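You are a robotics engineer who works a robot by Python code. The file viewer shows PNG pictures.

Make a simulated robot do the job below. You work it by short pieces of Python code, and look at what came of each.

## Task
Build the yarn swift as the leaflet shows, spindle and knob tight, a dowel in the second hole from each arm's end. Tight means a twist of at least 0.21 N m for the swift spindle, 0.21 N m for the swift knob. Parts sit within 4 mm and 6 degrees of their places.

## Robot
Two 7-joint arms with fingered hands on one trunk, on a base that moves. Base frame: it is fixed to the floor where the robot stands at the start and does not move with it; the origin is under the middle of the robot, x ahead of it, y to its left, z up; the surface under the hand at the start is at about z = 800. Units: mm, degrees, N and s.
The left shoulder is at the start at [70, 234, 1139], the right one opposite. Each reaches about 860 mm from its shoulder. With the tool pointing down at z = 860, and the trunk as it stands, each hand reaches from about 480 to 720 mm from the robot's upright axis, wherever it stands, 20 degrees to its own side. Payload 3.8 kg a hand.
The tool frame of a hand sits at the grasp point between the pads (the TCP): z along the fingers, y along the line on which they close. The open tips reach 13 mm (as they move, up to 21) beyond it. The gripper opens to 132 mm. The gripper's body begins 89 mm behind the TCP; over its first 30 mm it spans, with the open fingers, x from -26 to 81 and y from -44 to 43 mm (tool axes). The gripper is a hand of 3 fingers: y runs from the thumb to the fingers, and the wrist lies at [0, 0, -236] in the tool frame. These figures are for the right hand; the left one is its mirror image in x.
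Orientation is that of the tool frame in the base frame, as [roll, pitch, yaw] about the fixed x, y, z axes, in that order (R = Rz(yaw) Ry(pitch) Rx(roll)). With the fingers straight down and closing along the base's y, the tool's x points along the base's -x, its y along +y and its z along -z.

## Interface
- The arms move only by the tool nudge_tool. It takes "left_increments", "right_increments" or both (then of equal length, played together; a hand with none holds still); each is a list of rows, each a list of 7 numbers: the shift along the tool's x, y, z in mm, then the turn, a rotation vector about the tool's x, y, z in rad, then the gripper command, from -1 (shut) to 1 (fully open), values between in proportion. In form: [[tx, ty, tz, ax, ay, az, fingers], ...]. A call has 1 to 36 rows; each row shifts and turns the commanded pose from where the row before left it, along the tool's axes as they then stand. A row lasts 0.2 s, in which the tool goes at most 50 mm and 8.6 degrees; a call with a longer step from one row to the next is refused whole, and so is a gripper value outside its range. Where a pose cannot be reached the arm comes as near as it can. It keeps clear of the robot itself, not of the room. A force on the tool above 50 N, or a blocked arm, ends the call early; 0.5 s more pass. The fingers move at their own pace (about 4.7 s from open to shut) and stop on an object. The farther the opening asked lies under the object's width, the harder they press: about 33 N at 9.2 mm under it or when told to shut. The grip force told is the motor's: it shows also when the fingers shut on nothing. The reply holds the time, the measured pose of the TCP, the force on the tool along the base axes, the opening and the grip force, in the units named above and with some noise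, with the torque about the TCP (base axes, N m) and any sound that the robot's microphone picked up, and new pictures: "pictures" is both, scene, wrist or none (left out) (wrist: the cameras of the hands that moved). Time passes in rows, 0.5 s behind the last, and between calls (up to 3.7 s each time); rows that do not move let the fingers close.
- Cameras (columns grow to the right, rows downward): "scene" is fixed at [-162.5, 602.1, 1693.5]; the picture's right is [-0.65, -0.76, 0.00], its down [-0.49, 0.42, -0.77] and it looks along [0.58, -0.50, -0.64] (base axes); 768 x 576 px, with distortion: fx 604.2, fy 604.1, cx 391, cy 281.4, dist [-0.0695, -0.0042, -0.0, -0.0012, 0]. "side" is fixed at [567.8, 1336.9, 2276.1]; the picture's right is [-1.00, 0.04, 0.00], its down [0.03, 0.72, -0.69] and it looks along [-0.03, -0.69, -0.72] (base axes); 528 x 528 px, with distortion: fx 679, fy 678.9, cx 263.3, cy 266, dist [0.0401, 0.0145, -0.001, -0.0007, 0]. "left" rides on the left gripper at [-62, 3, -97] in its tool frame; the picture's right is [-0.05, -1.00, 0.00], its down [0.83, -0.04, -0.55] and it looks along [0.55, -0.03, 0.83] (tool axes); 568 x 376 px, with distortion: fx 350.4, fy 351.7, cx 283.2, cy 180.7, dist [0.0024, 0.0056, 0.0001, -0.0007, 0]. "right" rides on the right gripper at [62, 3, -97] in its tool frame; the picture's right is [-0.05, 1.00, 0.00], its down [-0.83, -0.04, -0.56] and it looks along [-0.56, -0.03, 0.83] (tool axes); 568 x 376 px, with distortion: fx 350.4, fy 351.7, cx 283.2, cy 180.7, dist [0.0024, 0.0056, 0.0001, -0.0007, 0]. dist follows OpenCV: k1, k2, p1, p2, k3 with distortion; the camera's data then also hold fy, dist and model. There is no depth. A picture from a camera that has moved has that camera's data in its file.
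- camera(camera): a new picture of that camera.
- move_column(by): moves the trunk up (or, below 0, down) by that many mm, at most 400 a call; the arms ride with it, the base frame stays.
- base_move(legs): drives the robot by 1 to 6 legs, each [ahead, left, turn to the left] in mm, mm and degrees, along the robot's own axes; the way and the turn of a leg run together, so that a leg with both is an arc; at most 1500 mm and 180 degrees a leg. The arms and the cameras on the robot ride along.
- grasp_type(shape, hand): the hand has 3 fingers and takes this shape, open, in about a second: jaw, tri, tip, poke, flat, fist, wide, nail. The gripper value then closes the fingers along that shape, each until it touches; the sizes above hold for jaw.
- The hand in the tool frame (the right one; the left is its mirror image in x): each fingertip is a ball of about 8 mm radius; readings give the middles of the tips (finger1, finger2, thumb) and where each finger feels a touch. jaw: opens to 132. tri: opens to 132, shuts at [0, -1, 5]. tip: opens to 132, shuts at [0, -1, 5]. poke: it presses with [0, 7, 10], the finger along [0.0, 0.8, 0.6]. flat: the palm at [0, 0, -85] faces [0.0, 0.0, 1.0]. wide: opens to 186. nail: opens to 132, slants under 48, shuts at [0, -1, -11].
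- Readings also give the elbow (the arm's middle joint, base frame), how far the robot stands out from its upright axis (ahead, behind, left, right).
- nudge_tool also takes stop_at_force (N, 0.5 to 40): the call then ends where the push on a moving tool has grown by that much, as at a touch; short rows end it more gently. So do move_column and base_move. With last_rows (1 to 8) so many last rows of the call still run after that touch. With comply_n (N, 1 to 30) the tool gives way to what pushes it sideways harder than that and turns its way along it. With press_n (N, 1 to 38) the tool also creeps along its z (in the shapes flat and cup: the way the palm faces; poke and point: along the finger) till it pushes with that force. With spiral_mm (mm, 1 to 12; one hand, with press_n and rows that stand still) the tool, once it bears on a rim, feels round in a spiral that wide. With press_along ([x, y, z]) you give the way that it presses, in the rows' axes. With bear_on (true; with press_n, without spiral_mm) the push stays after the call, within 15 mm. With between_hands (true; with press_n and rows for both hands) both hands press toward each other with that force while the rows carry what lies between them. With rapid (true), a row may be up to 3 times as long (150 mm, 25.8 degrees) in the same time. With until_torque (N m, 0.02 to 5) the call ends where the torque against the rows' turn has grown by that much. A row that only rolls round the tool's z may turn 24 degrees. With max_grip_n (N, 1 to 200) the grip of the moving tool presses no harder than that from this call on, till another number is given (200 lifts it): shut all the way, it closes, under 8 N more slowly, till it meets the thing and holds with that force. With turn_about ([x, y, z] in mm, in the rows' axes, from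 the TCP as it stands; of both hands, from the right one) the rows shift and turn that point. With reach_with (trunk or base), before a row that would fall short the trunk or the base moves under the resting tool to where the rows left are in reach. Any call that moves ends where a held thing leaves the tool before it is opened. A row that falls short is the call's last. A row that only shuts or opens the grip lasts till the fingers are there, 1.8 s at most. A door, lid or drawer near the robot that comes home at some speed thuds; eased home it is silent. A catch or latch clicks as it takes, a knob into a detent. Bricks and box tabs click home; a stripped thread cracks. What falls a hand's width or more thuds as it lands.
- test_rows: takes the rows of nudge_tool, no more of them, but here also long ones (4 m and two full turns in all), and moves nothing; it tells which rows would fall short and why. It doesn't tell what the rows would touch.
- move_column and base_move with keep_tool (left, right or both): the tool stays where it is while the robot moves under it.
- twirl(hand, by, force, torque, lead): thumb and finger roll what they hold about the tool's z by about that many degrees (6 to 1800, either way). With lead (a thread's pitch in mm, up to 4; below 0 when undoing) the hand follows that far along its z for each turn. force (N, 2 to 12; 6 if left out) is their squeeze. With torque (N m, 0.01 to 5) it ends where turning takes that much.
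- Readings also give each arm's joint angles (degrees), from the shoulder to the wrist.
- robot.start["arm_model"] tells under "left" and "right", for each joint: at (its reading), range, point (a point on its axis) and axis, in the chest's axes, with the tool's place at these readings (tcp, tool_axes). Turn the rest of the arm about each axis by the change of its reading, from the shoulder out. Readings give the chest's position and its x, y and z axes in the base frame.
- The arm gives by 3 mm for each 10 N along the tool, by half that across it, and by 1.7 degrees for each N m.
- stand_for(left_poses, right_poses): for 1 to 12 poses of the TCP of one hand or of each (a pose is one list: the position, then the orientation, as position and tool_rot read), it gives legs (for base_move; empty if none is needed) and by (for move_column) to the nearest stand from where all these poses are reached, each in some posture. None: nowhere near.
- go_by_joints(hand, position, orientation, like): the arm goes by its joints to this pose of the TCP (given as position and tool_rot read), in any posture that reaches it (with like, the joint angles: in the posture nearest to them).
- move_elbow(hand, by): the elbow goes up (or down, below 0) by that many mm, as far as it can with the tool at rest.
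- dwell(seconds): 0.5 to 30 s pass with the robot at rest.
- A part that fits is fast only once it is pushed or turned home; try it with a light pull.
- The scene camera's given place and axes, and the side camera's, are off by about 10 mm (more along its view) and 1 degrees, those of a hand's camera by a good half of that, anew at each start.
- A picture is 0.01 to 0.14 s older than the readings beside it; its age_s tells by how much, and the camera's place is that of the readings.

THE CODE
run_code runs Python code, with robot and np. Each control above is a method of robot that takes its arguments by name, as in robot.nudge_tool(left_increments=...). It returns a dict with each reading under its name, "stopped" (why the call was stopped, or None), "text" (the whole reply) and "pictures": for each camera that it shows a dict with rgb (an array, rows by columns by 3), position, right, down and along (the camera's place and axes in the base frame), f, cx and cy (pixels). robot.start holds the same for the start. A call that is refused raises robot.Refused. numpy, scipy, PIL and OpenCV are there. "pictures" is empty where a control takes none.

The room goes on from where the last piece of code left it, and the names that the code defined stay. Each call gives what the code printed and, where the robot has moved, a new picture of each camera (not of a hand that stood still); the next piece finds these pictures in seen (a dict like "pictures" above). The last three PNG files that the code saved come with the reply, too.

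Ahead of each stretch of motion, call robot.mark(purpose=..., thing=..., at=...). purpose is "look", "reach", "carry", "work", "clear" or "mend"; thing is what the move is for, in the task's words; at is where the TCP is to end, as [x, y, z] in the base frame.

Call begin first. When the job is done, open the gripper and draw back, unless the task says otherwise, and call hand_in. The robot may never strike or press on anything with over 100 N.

Request:
begin()

```text
The code runs in /workdir/runs/start0.
t: 0.0
left_position: [437.6, -53.2, 1007.6]
left_tool_rot: [180.0, 0.0, -179.9]
left_wrist_force: [-0.2, -0.5, 0.1]
left_torque: [-0.02, -0.03, 0.03]
left_width: 131.8
left_grip_force: 0.0
left_shape: jaw
left_fingertips: [[-12.2, 74.2, 4.8], [12.2, 74.1, 4.6], [0.4, -75.2, 3.8]]
left_joint angles: [122.2, 33.2, -73.7, 91.2, -75.6, 93.0, -4.6]
left_elbow: [383.7, 239.2, 1221.1]
right_position: [376.2, -505.4, 1119.0]
right_tool_rot: [-180.0, -0.1, -180.0]
right_wrist_force: [0.2, 0.8, 0.7]
right_torque: [0.0, 0.01, -0.01]
right_width: 131.8
right_grip_force: 0.0
right_shape: jaw
right_fingertips: [[12.5, 73.2, 5.0], [-11.4, 73.5, 4.5], [0.0, -76.2, 3.8]]
right_joint angles: [22.6, 107.8, 25.0, 90.0, -71.5, 114.8, 104.2]
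right_elbow: [110.9, -544.3, 1218.9]
trunk travel left (down, up): [-421.0, 60.0]
robot x, y, heading: [1.9, -1.2, 0.2]
stands out: [524.0, 280.0, 314.0, 608.0]
chest position: [25.5, -1.5, 1124.1]
chest axes: [[0.9356, 0.0, -0.353], [0.0, 1.0, 0.0], [0.353, 0.0, 0.9356]]
at 0 s; pictures: scene, right, left, side
```

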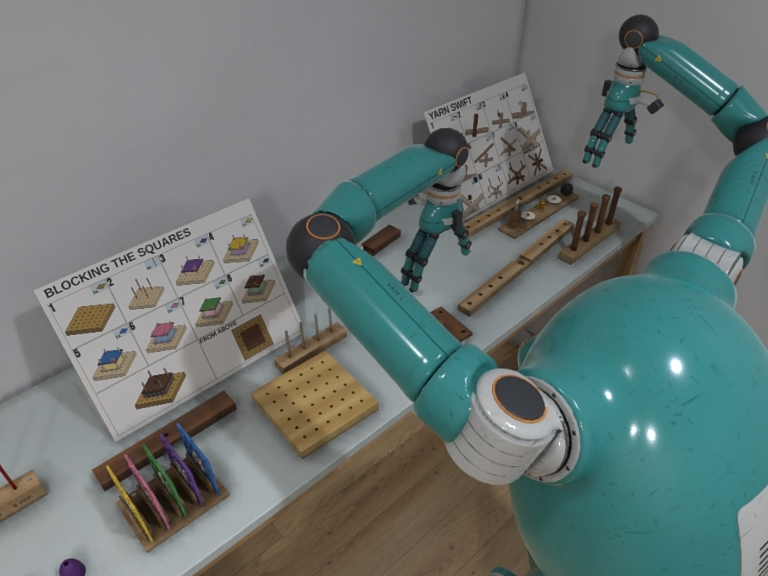

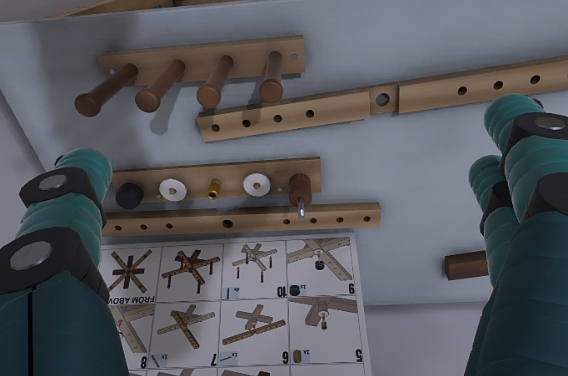

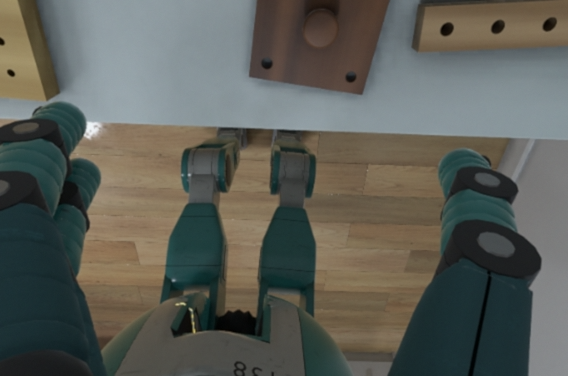

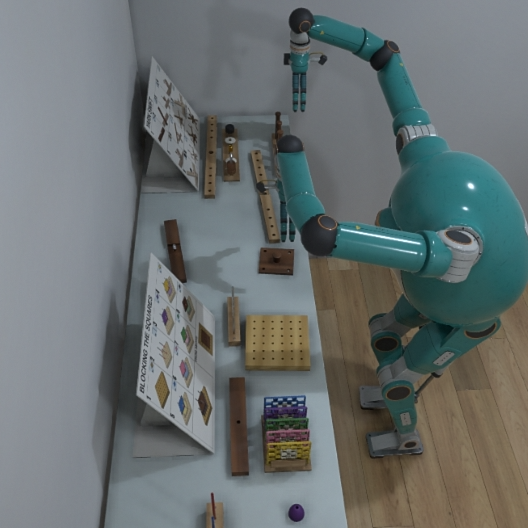

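```python
from PIL import Image
import cv2, json
S=robot.start
print(S.keys())
for k,v in S['pictures'].items():
    print(k,{a:b for a,b in v.items() if a!='rgb'})
def crop(p,box,s,name,rot=0):
    im=Image.fromarray(p['rgb']).crop(box)
    im=im.resize((int(im.width*s),int(im.height*s)),Image.BICUBIC)
    if rot: im=im.rotate(rot,expand=True)
    im.save(name)
P=S['pictures']
crop(P['scene'],(410,60,670,320),4,'a.png')
crop(P['right'],(60,20,420,376),3.5,'b.png',180)
crop(P['side'],(130,50,330,300),4,'c.png')
print(S['arm_model'])
```

```text
dict_keys(['stopped', 'text', 't', 'left_position', 'left_tool_rot', 'left_wrist_force', 'left_torque', 'left_width', 'left_grip_force', 'left_shape', 'left_fingertips', 'left_joint angles', 'left_elbow', 'right_position', 'right_tool_rot', 'right_wrist_force', 'right_torque', 'right_width', 'right_grip_force', 'right_shape', 'right_fingertips', 'right_joint angles', 'right_elbow', 'trunk travel left (down, up)', 'robot x, y, heading', 'stands out', 'chest position', 'chest axes', 'pictures', 'arm_model'])
scene {'position': array([-162.5,  602.1, 1693.5]), 'right': array([-0.654 , -0.7565,  0.    ]), 'down': array([-0.4872,  0.4212, -0.765 ]), 'along': array([ 0.5787, -0.5003, -0.644 ]), 'f': 604.2, 'cx': 391.0, 'cy': 281.4, 'fy': 604.1, 'dist': array([-0.0695, -0.0042, -0.    , -0.0012,  0.    ]), 'model': 'radial', 'age_s': 0.106}
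right {'position': array([ 314.4, -501.6, 1215.6]), 'right': array([ 5.330e-02,  9.985e-01, -5.000e-04]), 'down': array([ 0.8304, -0.044 ,  0.5553]), 'along': array([ 0.5546, -0.03  , -0.8316]), 'f': 350.4, 'cx': 283.2, 'cy': 180.7, 'fy': 351.7, 'dist': array([ 0.0024,  0.0056,  0.0001, -0.0007,  0.    ]), 'model': 'radial', 'age_s': 0.117}
left {'position': array([ 498.1,  -50. , 1103.8]), 'right': array([ 0.0539, -0.9986,  0.0012]), 'down': array([-0.831 , -0.0442,  0.5544]), 'along': array([-0.5536, -0.0309, -0.8322]), 'f': 350.4, 'cx': 283.2, 'cy': 180.7, 'fy': 351.7, 'dist': array([ 0.0024,  0.0056,  0.0001, -0.0007,  0.    ]), 'model': 'radial', 'age_s': 0.093}
side {'position': array([ 567.8, 1336.9, 2276.1]), 'right': array([-0.9991,  0.0421,  0.    ]), 'down': array([ 0.0305,  0.7231, -0.69  ]), 'along': array([-0.0291, -0.6894, -0.7238]), 'f': 679.0, 'cx': 263.3, 'cy': 266.0, 'fy': 678.9, 'dist': array([ 0.0401,  0.0145, -0.001 , -0.0007,  0.    ]), 'model': 'radial', 'age_s': 0.117}
{'left': {'at': [122.23, 33.23, -73.67, 91.18, -75.6, 92.99, -4.6], 'range': [[-66.0, 170.0], [-23.0, 147.0], [-147.0, 147.0], [2.0, 144.0], [-164.0, 164.0], [-115.0, 115.0], [-172.0, 172.0]], 'point': [[20.0, 173.9, 0.0], [37.3, 233.7, 29.9], [115.9, 244.5, 85.1], [301.6, 240.6, 216.7], [331.1, 148.5, 241.1], [342.8, -52.9, 256.9], [362.2, -52.9, 205.4]], 'axis': [[0.0, -0.9553, -0.2955], [-0.5333, -0.25, 0.8081], [-0.813, -0.1126, -0.5713], [0.5775, -0.0305, -0.8158], [-0.0576, 0.9953, -0.078], [0.9324, 0.0815, 0.3521], [-0.3533, 0.0004, 0.9355]], 'slides': [False, False, False, False, False, False, False], 'tcp': [426.3, -53.0, 35.8], 'tool_axes': [[-0.9355, -0.0014, -0.3533], [-0.0011, 1.0, -0.0008], [0.3533, -0.0004, -0.9355]]}, 'right': {'at': [22.62, 107.84, 24.98, 90.0, -71.54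, 114.83, 104.23], 'range': [[-66.0, 170.0], [-23.0, 147.0], [-147.0, 147.0], [2.0, 144.0], [-164.0, 164.0], [-115.0, 115.0], [-172.0, 172.0]], 'point': [[20.0, -173.9, 0.0], [27.8, -242.5, 1.5], [27.4, -334.5, 31.0], [46.4, -542.8, 120.8], [110.5, -549.8, 196.9], [247.0, -504.7, 339.4], [266.4, -504.7, 287.9]], 'axis': [[0.0, -0.9553, 0.2955], [-0.9231, -0.1137, -0.3674], [-0.0044, -0.9522, 0.3055], [-0.7384, 0.2091, 0.6411], [0.6744, 0.2228, 0.704], [-0.2296, 0.9694, -0.0868], [0.3538, 0.0001, -0.9353]], 'slides': [False, False, False, False, False, False, False], 'tcp': [330.6, -504.7, 118.3], 'tool_axes': [[-0.9353, 0.0004, -0.3538], [0.0003, 1.0, 0.0002], [0.3538, 0.0001, -0.9353]]}}
at 0 s; pictures: a.png, b.png, c.png
```

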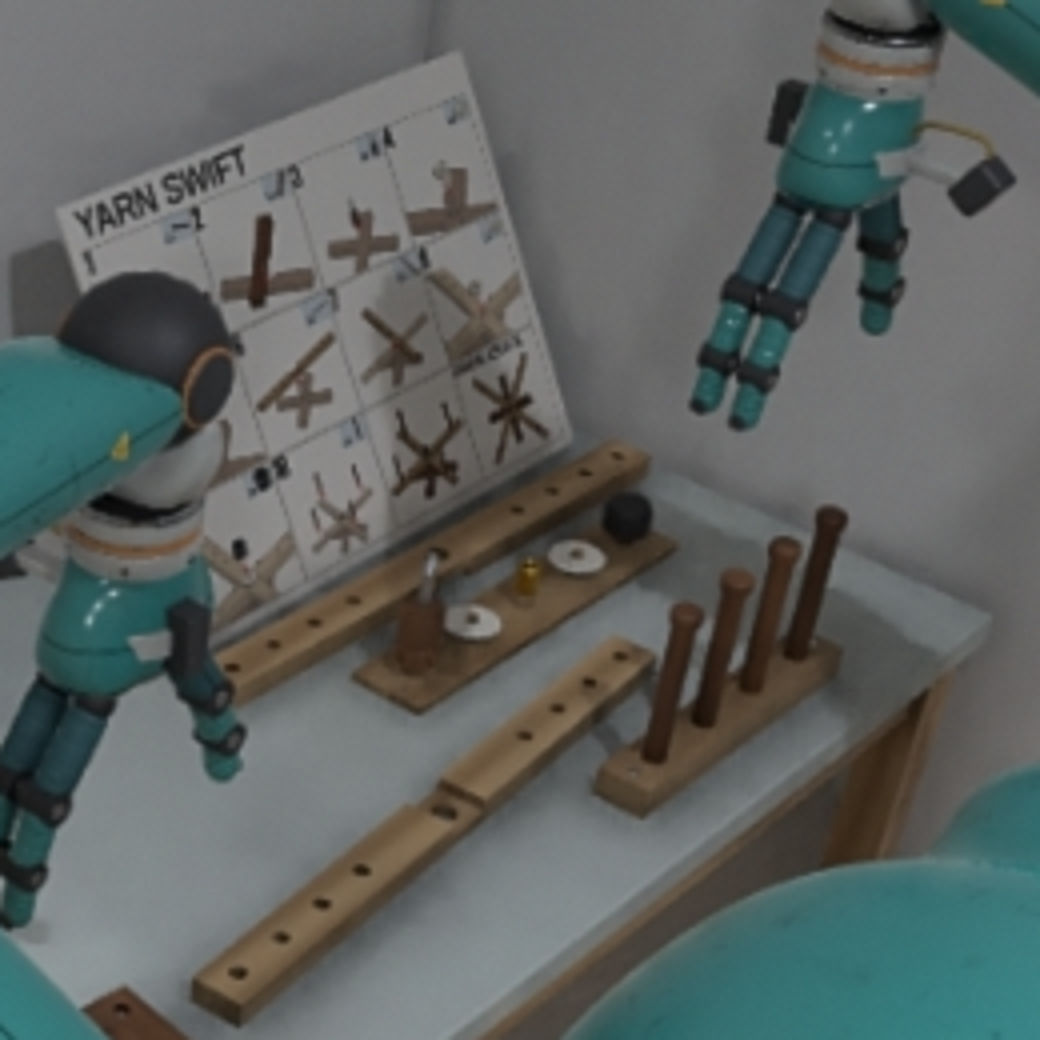

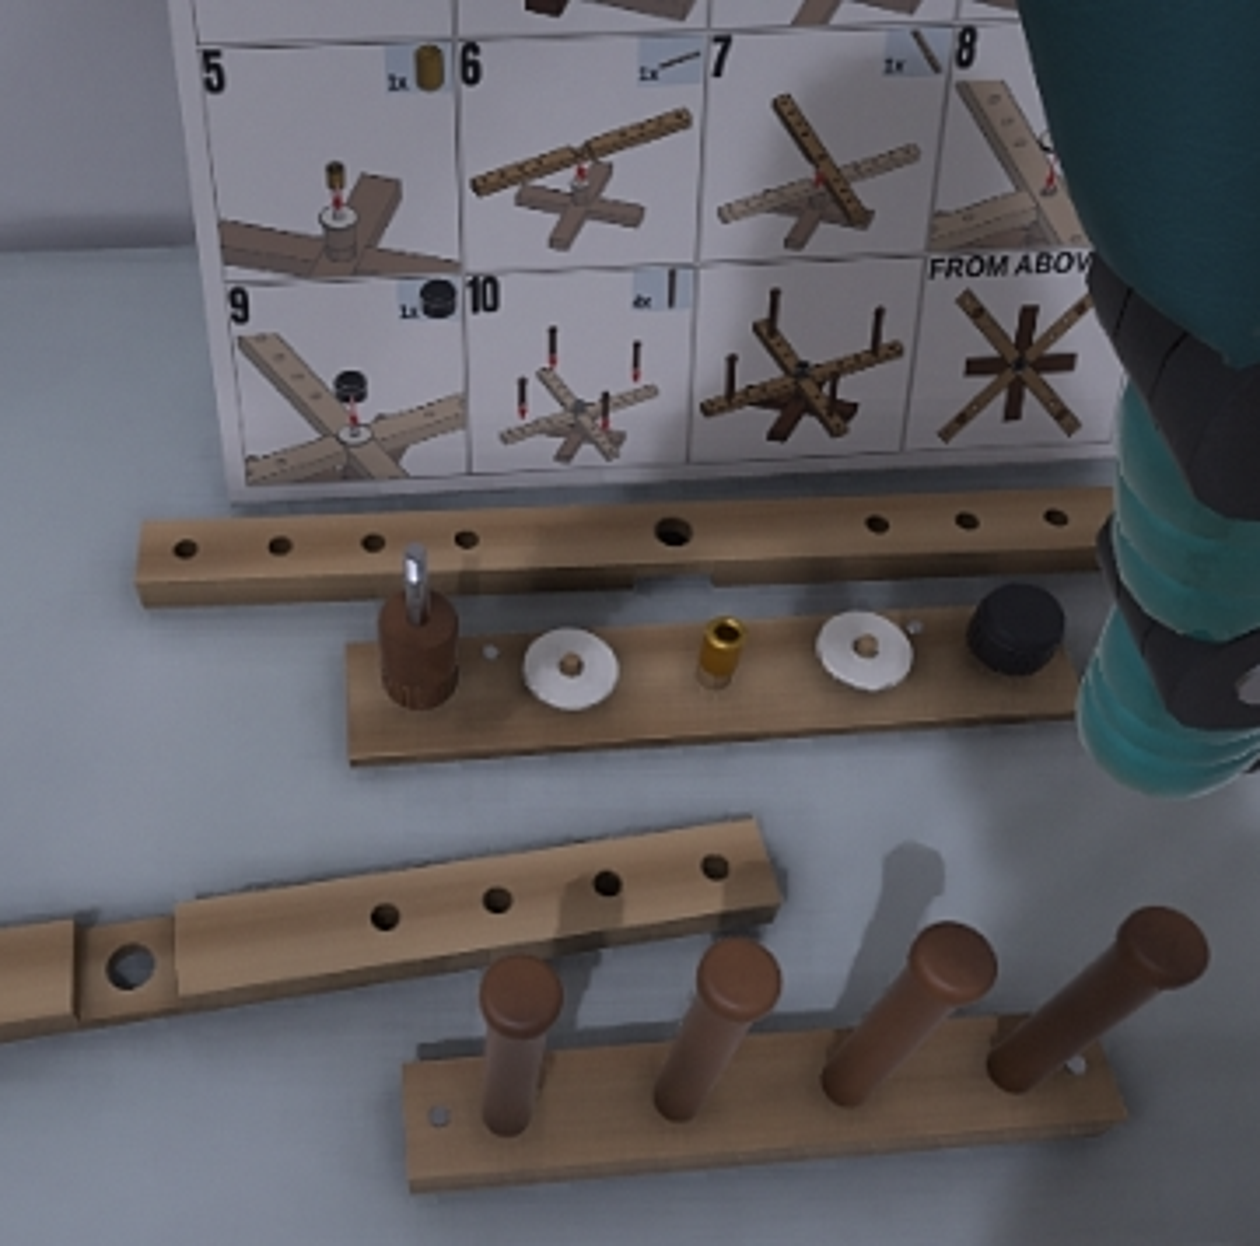

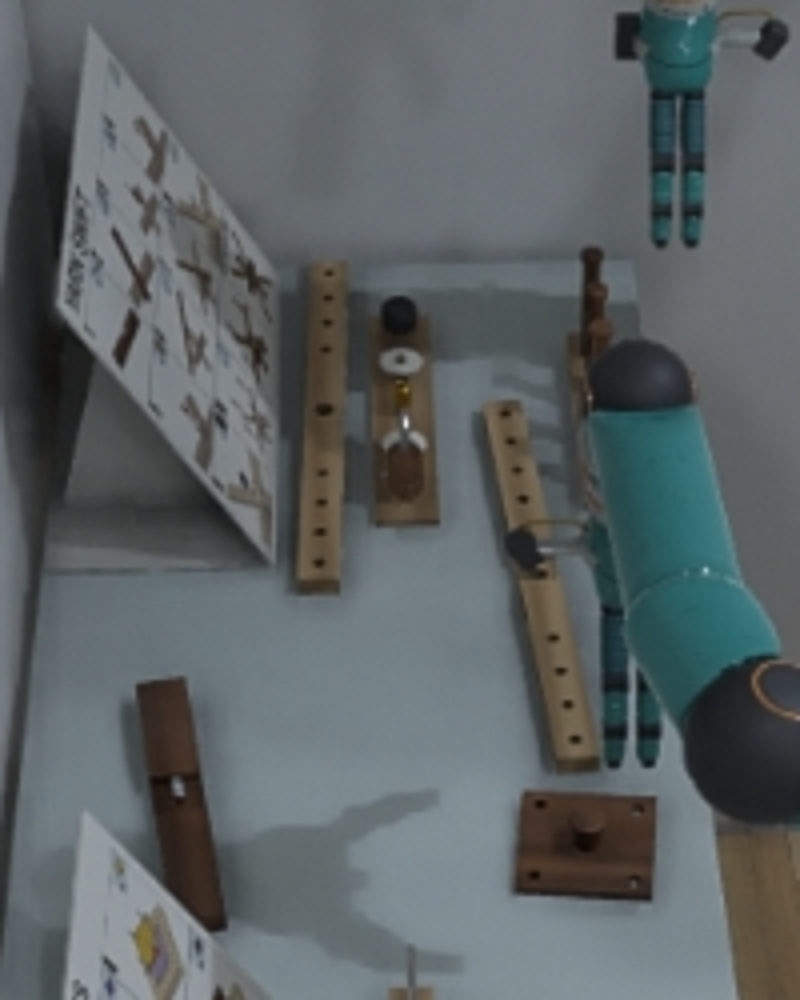

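```python
from scipy.spatial.transform import Rotation as Rot
def getpic(cam,n=1):
    acc=None
    for i in range(n):
        r=robot.camera(camera=cam); p=r['pictures'][cam]
        acc=p['rgb'].astype(float) if acc is None else acc+p['rgb']
    q=dict(p); q['rgb']=np.clip(acc/n+.5,0,255).astype(np.uint8); q['flt']=acc/n
    return q
def KD(p): return np.array([[p['f'],0,p['cx']],[0,p['fy'],p['cy']],[0,0,1.]]),np.array(p['dist'],float)
def RC(p):
    R=np.array([p['right'],p['down'],p['along']],float)
    u,s,vt=np.linalg.svd(R); return u@vt
def proj(p,X):
    X=np.atleast_2d(np.array(X,float)); K,D=KD(p)
    c=(X-p['position'])@RC(p).T
    x=c[:,0]/c[:,2]; y=c[:,1]/c[:,2]; r2=x*x+y*y
    k=1+D[0]*r2+D[1]*r2*r2+D[4]*r2**3
    xd=x*k+2*D[2]*x*y+D[3]*(r2+2*x*x); yd=y*k+D[2]*(r2+2*y*y)+2*D[3]*x*y
    return np.c_[K[0,0]*xd+K[0,2],K[1,1]*yd+K[1,2]]
def ray(p,uv):
    K,D=KD(p); n=cv2.undistortPoints(np.array(uv,float).reshape(-1,1,2),K,D).reshape(-1,2)
    d=np.c_[n,np.ones(len(n))]@RC(p); return d/np.linalg.norm(d,axis=1)[:,None]
def onz(p,uv,z):
    d=ray(p,uv); t=(z-p['position'][2])/d[:,2]; return p['position']+d*t[:,None]
def tri(obs):
    A=np.zeros((3,3)); b=np.zeros(3)
    for p,uv in obs:
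        d=ray(p,uv)[0]; M=np.eye(3)-np.outer(d,d); A+=M; b+=M@p['position']
    X=np.linalg.solve(A,b)
    return X,[np.round(proj(p,X)[0]-uv,1) for p,uv in obs]
def ortho(p,x0,x1,y0,y1,z,s,name,grid=50,gain=1.0):
    # up = +x, left = +y
    W=int((y1-y0)*s); H=int((x1-x0)*s)
    yy=y1-(np.arange(W))/s; xx=x1-(np.arange(H))/s
    Y,X=np.meshgrid(yy,xx); uv=proj(p,np.c_[X.ravel(),Y.ravel(),np.full(X.size,z)])
    im=cv2.remap(p['rgb'],uv[:,0].reshape(H,W).astype(np.float32),uv[:,1].reshape(H,W).astype(np.float32),cv2.INTER_CUBIC)
    im=np.clip(im*gain,0,255).astype(np.uint8)
    if grid:
        ov=im.copy()
        for x in np.arange(np.ceil(x0/grid)*grid,x1,grid):
            r=int(round((x1-x)*s)); cv2.line(ov,(0,r),(W,r),(255,255,0),1)
        for y in np.arange(np.ceil(y0/grid)*grid,y1,grid):
            c=int(round((y1-y)*s)); cv2.line(ov,(c,0),(c,H),(255,255,0),1)
        im=cv2.addWeighted(ov,.3,im,.7,0)
        for x in np.arange(np.ceil(x0/grid)*grid,x1,grid): cv2.putText(im,str(int(x)),(2,int((x1-x)*s)-2),0,.4,(255,255,0),1)
        for y in np.arange(np.ceil(y0/grid)*grid,y1,grid): cv2.putText(im,str(int(y)),(int((y1-y)*s)+2,12),0,.4,(255,255,0),1)
    if name: Image.fromarray(im).save(name)
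    return im
def zoom(p,box,s,name,gain=1.0,pts=None,tick=10):
    x0,y0,x1,y1=box
    W=int((x1-x0)*s);H=int((y1-y0)*s)
    U,V=np.meshgrid(x0+np.arange(W)/s,y0+np.arange(H)/s)
    im=cv2.remap(p['rgb'],U.astype(np.float32),V.astype(np.float32),cv2.INTER_CUBIC)
    im=np.clip(im*gain,0,255).astype(np.uint8)
    if tick:
        for u in range(int(np.ceil(x0/tick)*tick),int(x1),tick):
            c=int(round((u-x0)*s)); cv2.line(im,(c,0),(c,6),(255,255,0),1); cv2.putText(im,str(u),(c-10,17),0,.35,(255,255,0),1)
            for v in range(int(np.ceil(y0/tick)*tick),int(y1),tick):
                r=int(round((v-y0)*s)); im[max(r-1,0):r+1,max(c-1,0):c+1]=(255,255,0)
        for v in range(int(np.ceil(y0/tick)*tick),int(y1),tick):
            r=int(round((v-y0)*s)); cv2.line(im,(0,r),(6,r),(255,255,0),1); cv2.putText(im,str(v),(8,r+4),0,.35,(255,255,0),1)
    if pts is not None:
        for u,v in pts:
            if abs(u)<1e4 and abs(v)<1e4: cv2.circle(im,(int(round((u-x0)*s)),int(round((v-y0)*s))),1,(255,0,0),-1)
    if name: Image.fromarray(im).save(name)
    return im
P0={c:getpic(c,6) for c in ['scene','side','right','left']}
ortho(P0['side'],300,850,-800,700,815,0.9,'a.png',gain=1.4)
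ortho(P0['scene'],300,850,-800,700,815,0.9,'b.png',gain=1.4)
ortho(P0['right'],300,850,-800,0,815,1.6,'c.png',gain=1.4)
print(robot.camera(camera='side')['text'])
```

```text
taken
at 0 s; pictures: a.png, b.png, c.png
```

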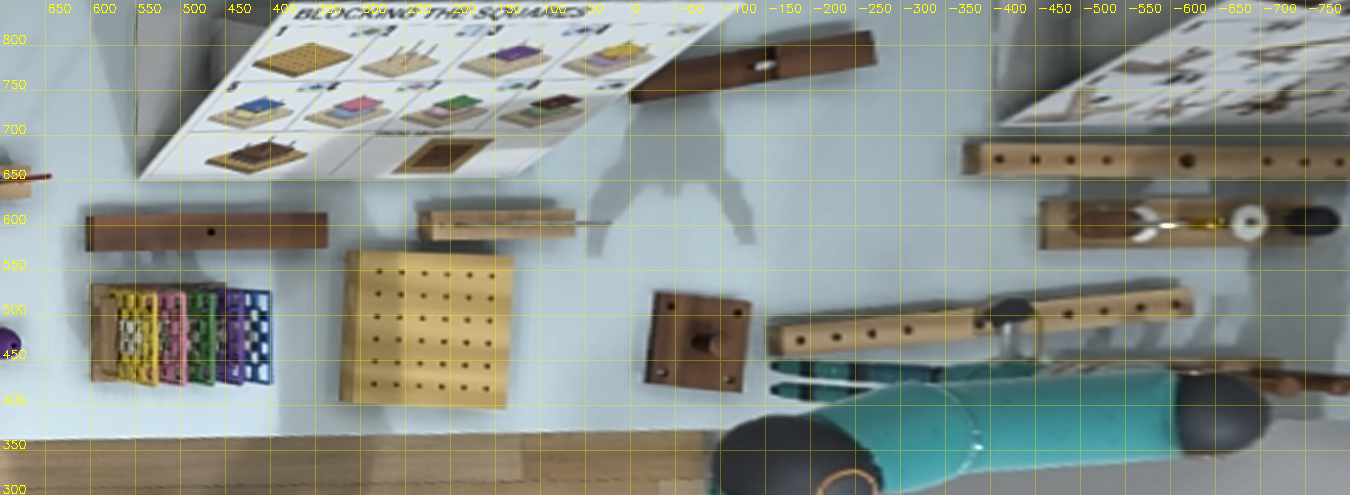

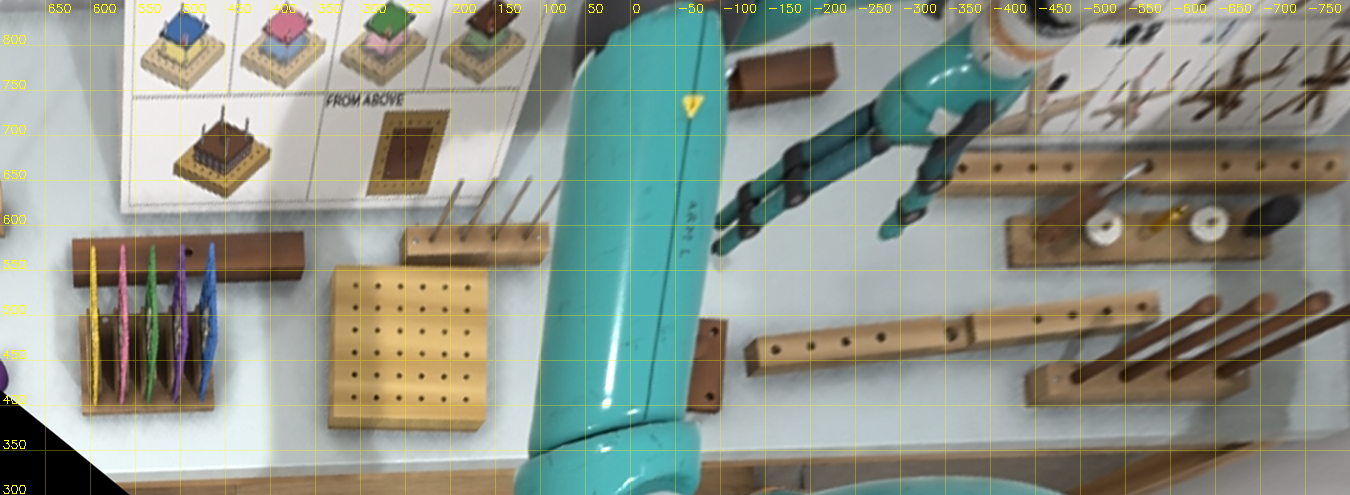

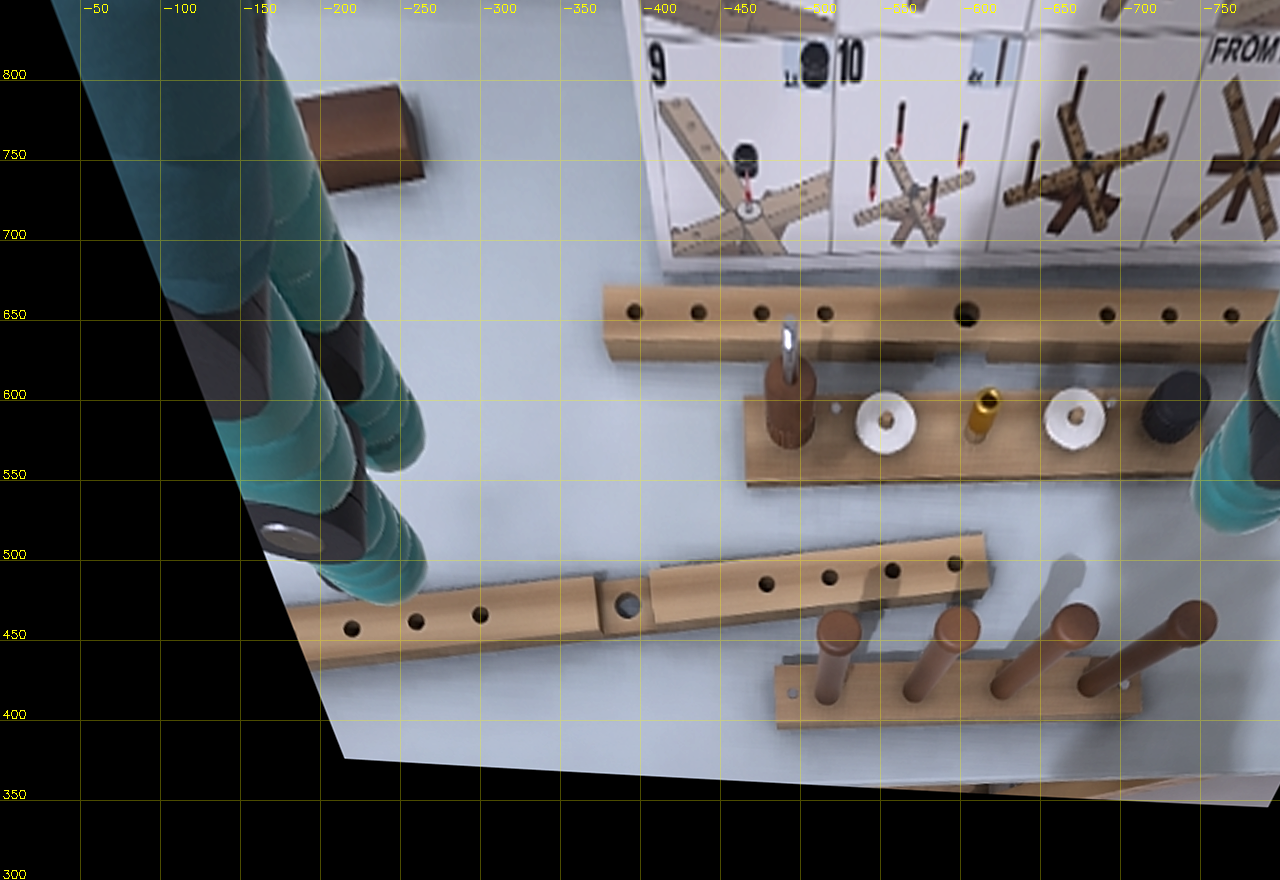

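```python
zoom(P0['scene'],(480,160,640,280),7,'a.png',gain=1.6)
zoom(P0['side'],(150,200,310,300),7,'b.png',gain=1.6)
zoom(P0['right'],(100,140,400,250),5,'c.png',gain=1.6)
```

```text
at 0 s; pictures: a.png, b.png, c.png
```

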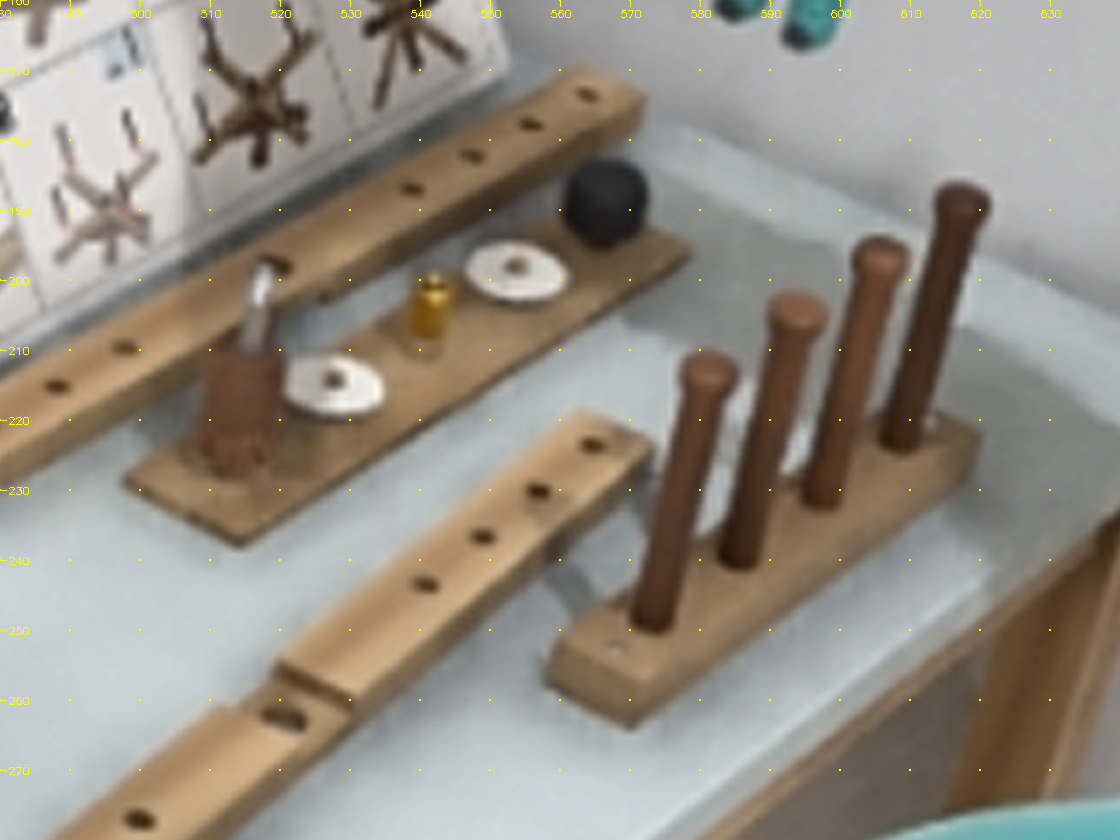

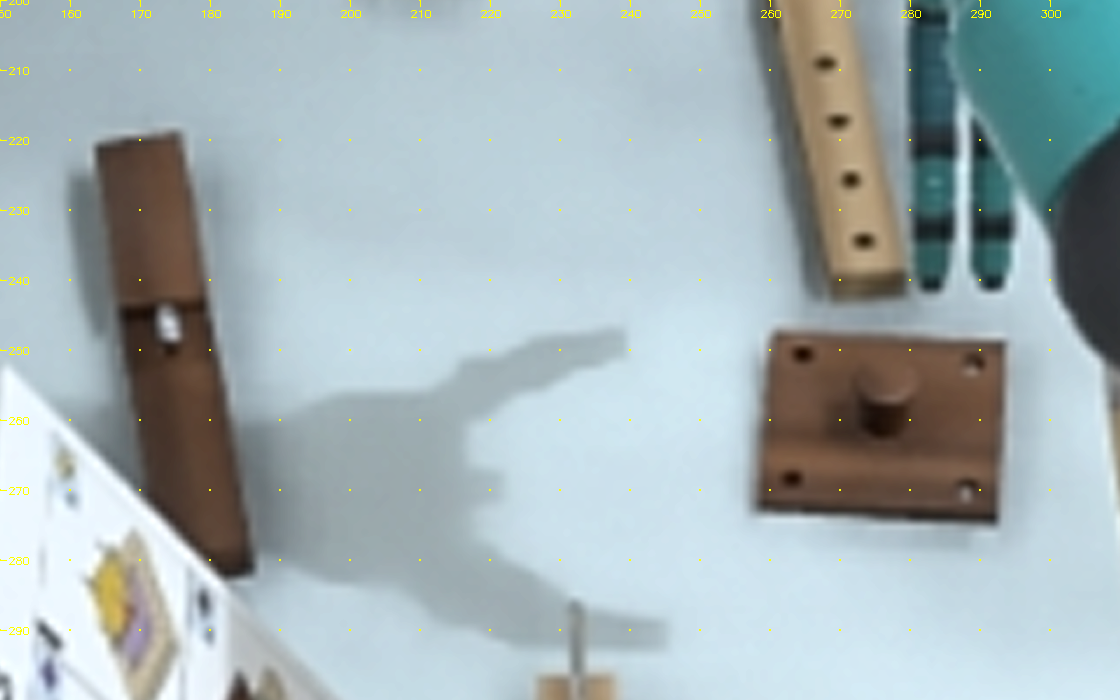

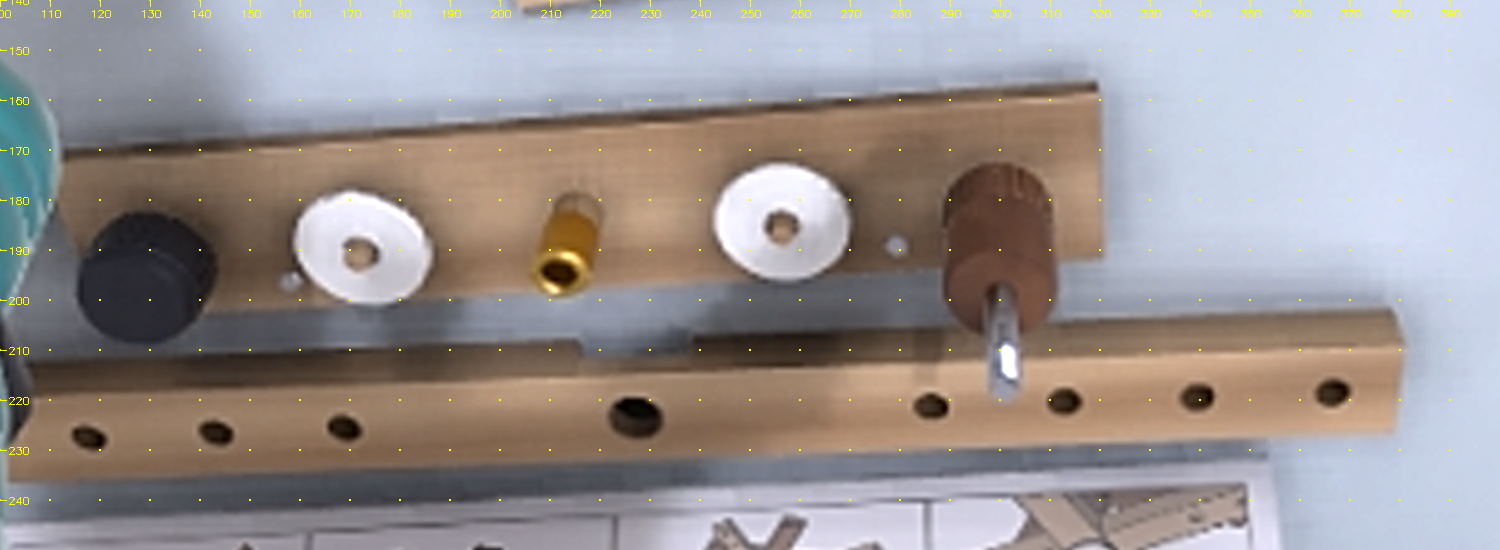

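```python
zoom(P0['side'],(190,105,300,215),9,'a.png',gain=1.7)
zoom(P0['side'],(215,285,325,485),6,'b.png',gain=1.6)
zoom(P0['scene'],(80,290,400,560),4,'c.png',gain=1.5,tick=20)
```

```text
at 0 s; pictures: a.png, b.png, c.png
```

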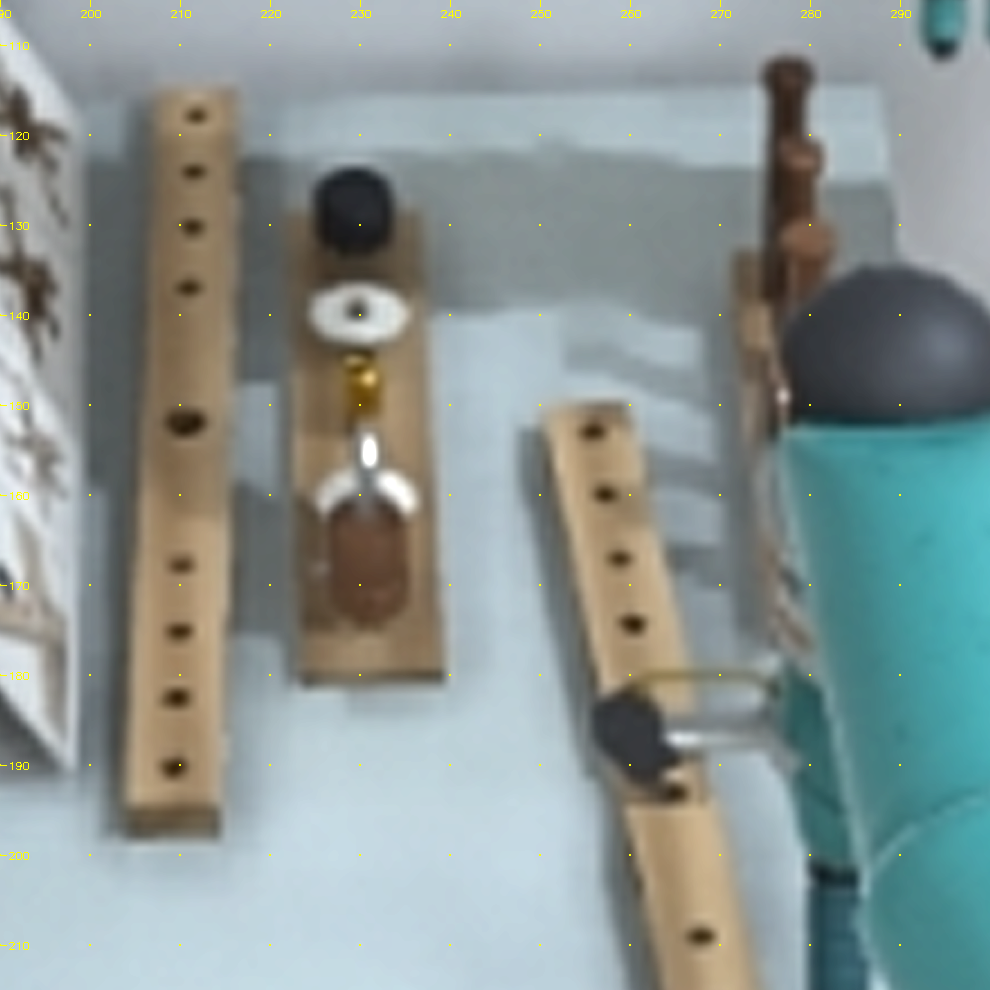

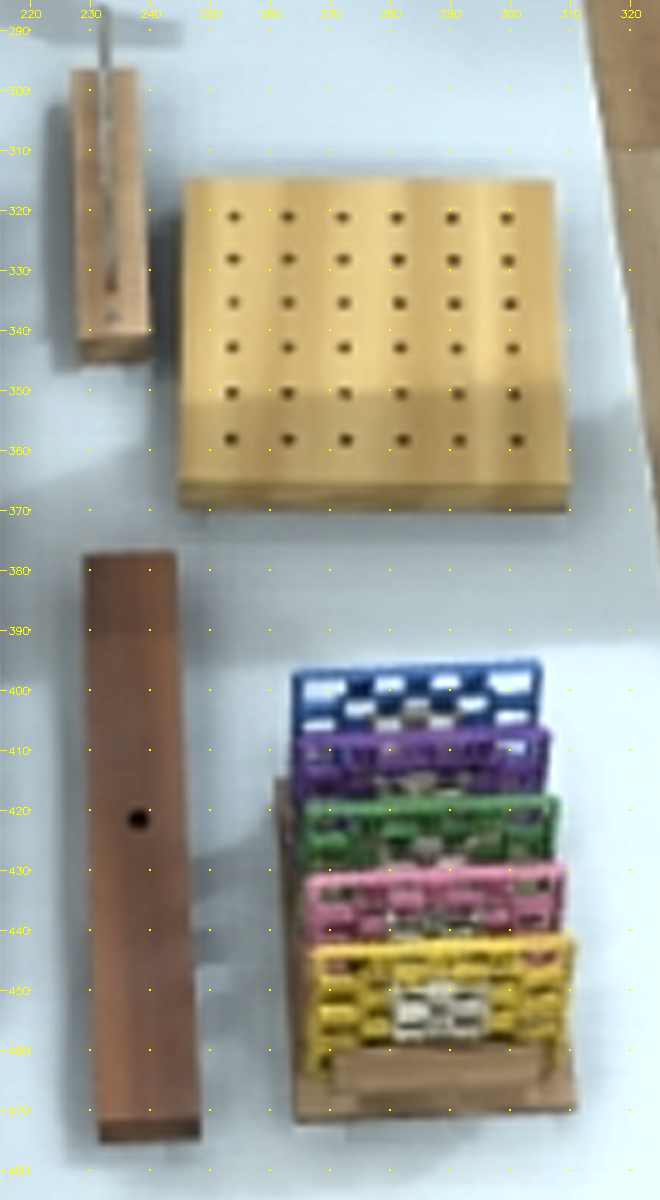

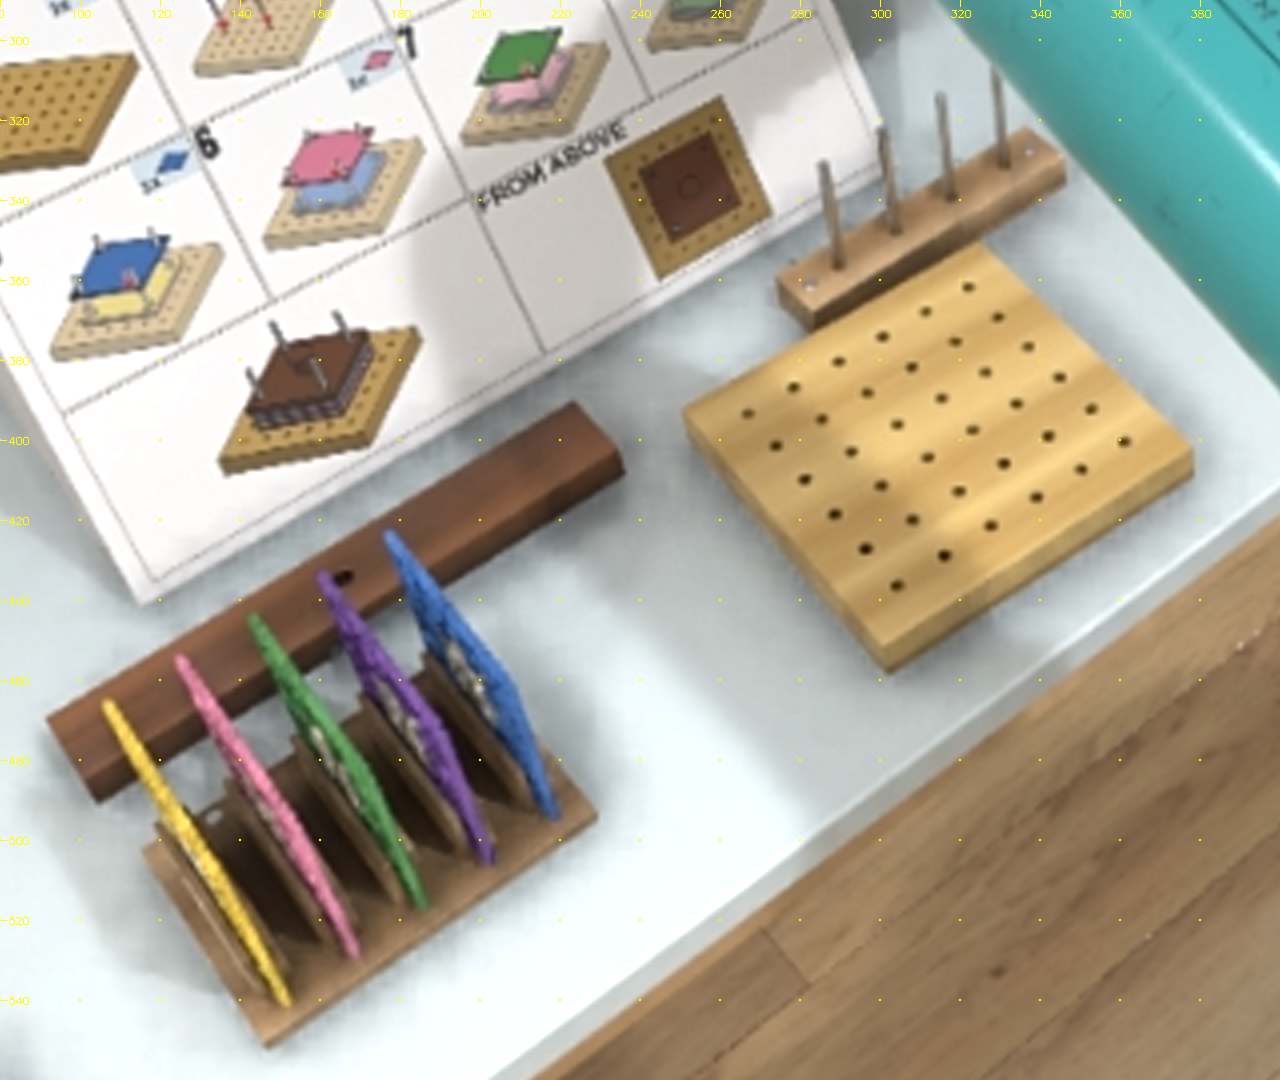

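```python
def blob(p,uv,r,dark=True,frac=0.5):
    g=(p['flt'] if 'flt' in p else p['rgb'].astype(float)).mean(2)
    s=8; u,v=uv
    for it in range(3):
        n=int(2*r*s)+1
        U,V=np.meshgrid(u-r+np.arange(n)/s,v-r+np.arange(n)/s)
        w=cv2.remap(g.astype(np.float32),U.astype(np.float32),V.astype(np.float32),cv2.INTER_CUBIC)
        if not dark: w=-w
        rr=np.hypot(U-u,V-v)
        bg=np.median(w[(rr>r*.8)&(rr<r)]); 
        wi=np.where(rr<r*.6,w,1e9); i=np.unravel_index(wi.argmin(),w.shape); mn=w[i]
        m=((w<mn+(bg-mn)*frac)&(rr<r)).astype(np.uint8)
        nl,lab=cv2.connectedComponents(m); m=lab==lab[i]
        from scipy.ndimage import binary_fill_holes
        m=binary_fill_holes(m)
        u,v=U[m].mean(),V[m].mean()
    return np.array([u,v])
a=zoom(P0['scene'],(390,220,530,330),6,None,gain=1.7)
b=zoom(P0['scene'],(570,90,650,200),6,None,gain=1.7)
Image.fromarray(np.hstack([a,b])).save('a.png')
zoom(P0['right'],(0,0,568,376),2.6,'b.png',gain=1.6,tick=20)
zoom(P0['left'],(0,0,568,376),2.6,'c.png',gain=1.6,tick=20)
```

```text
at 0 s; pictures: a.png, b.png, c.png
```

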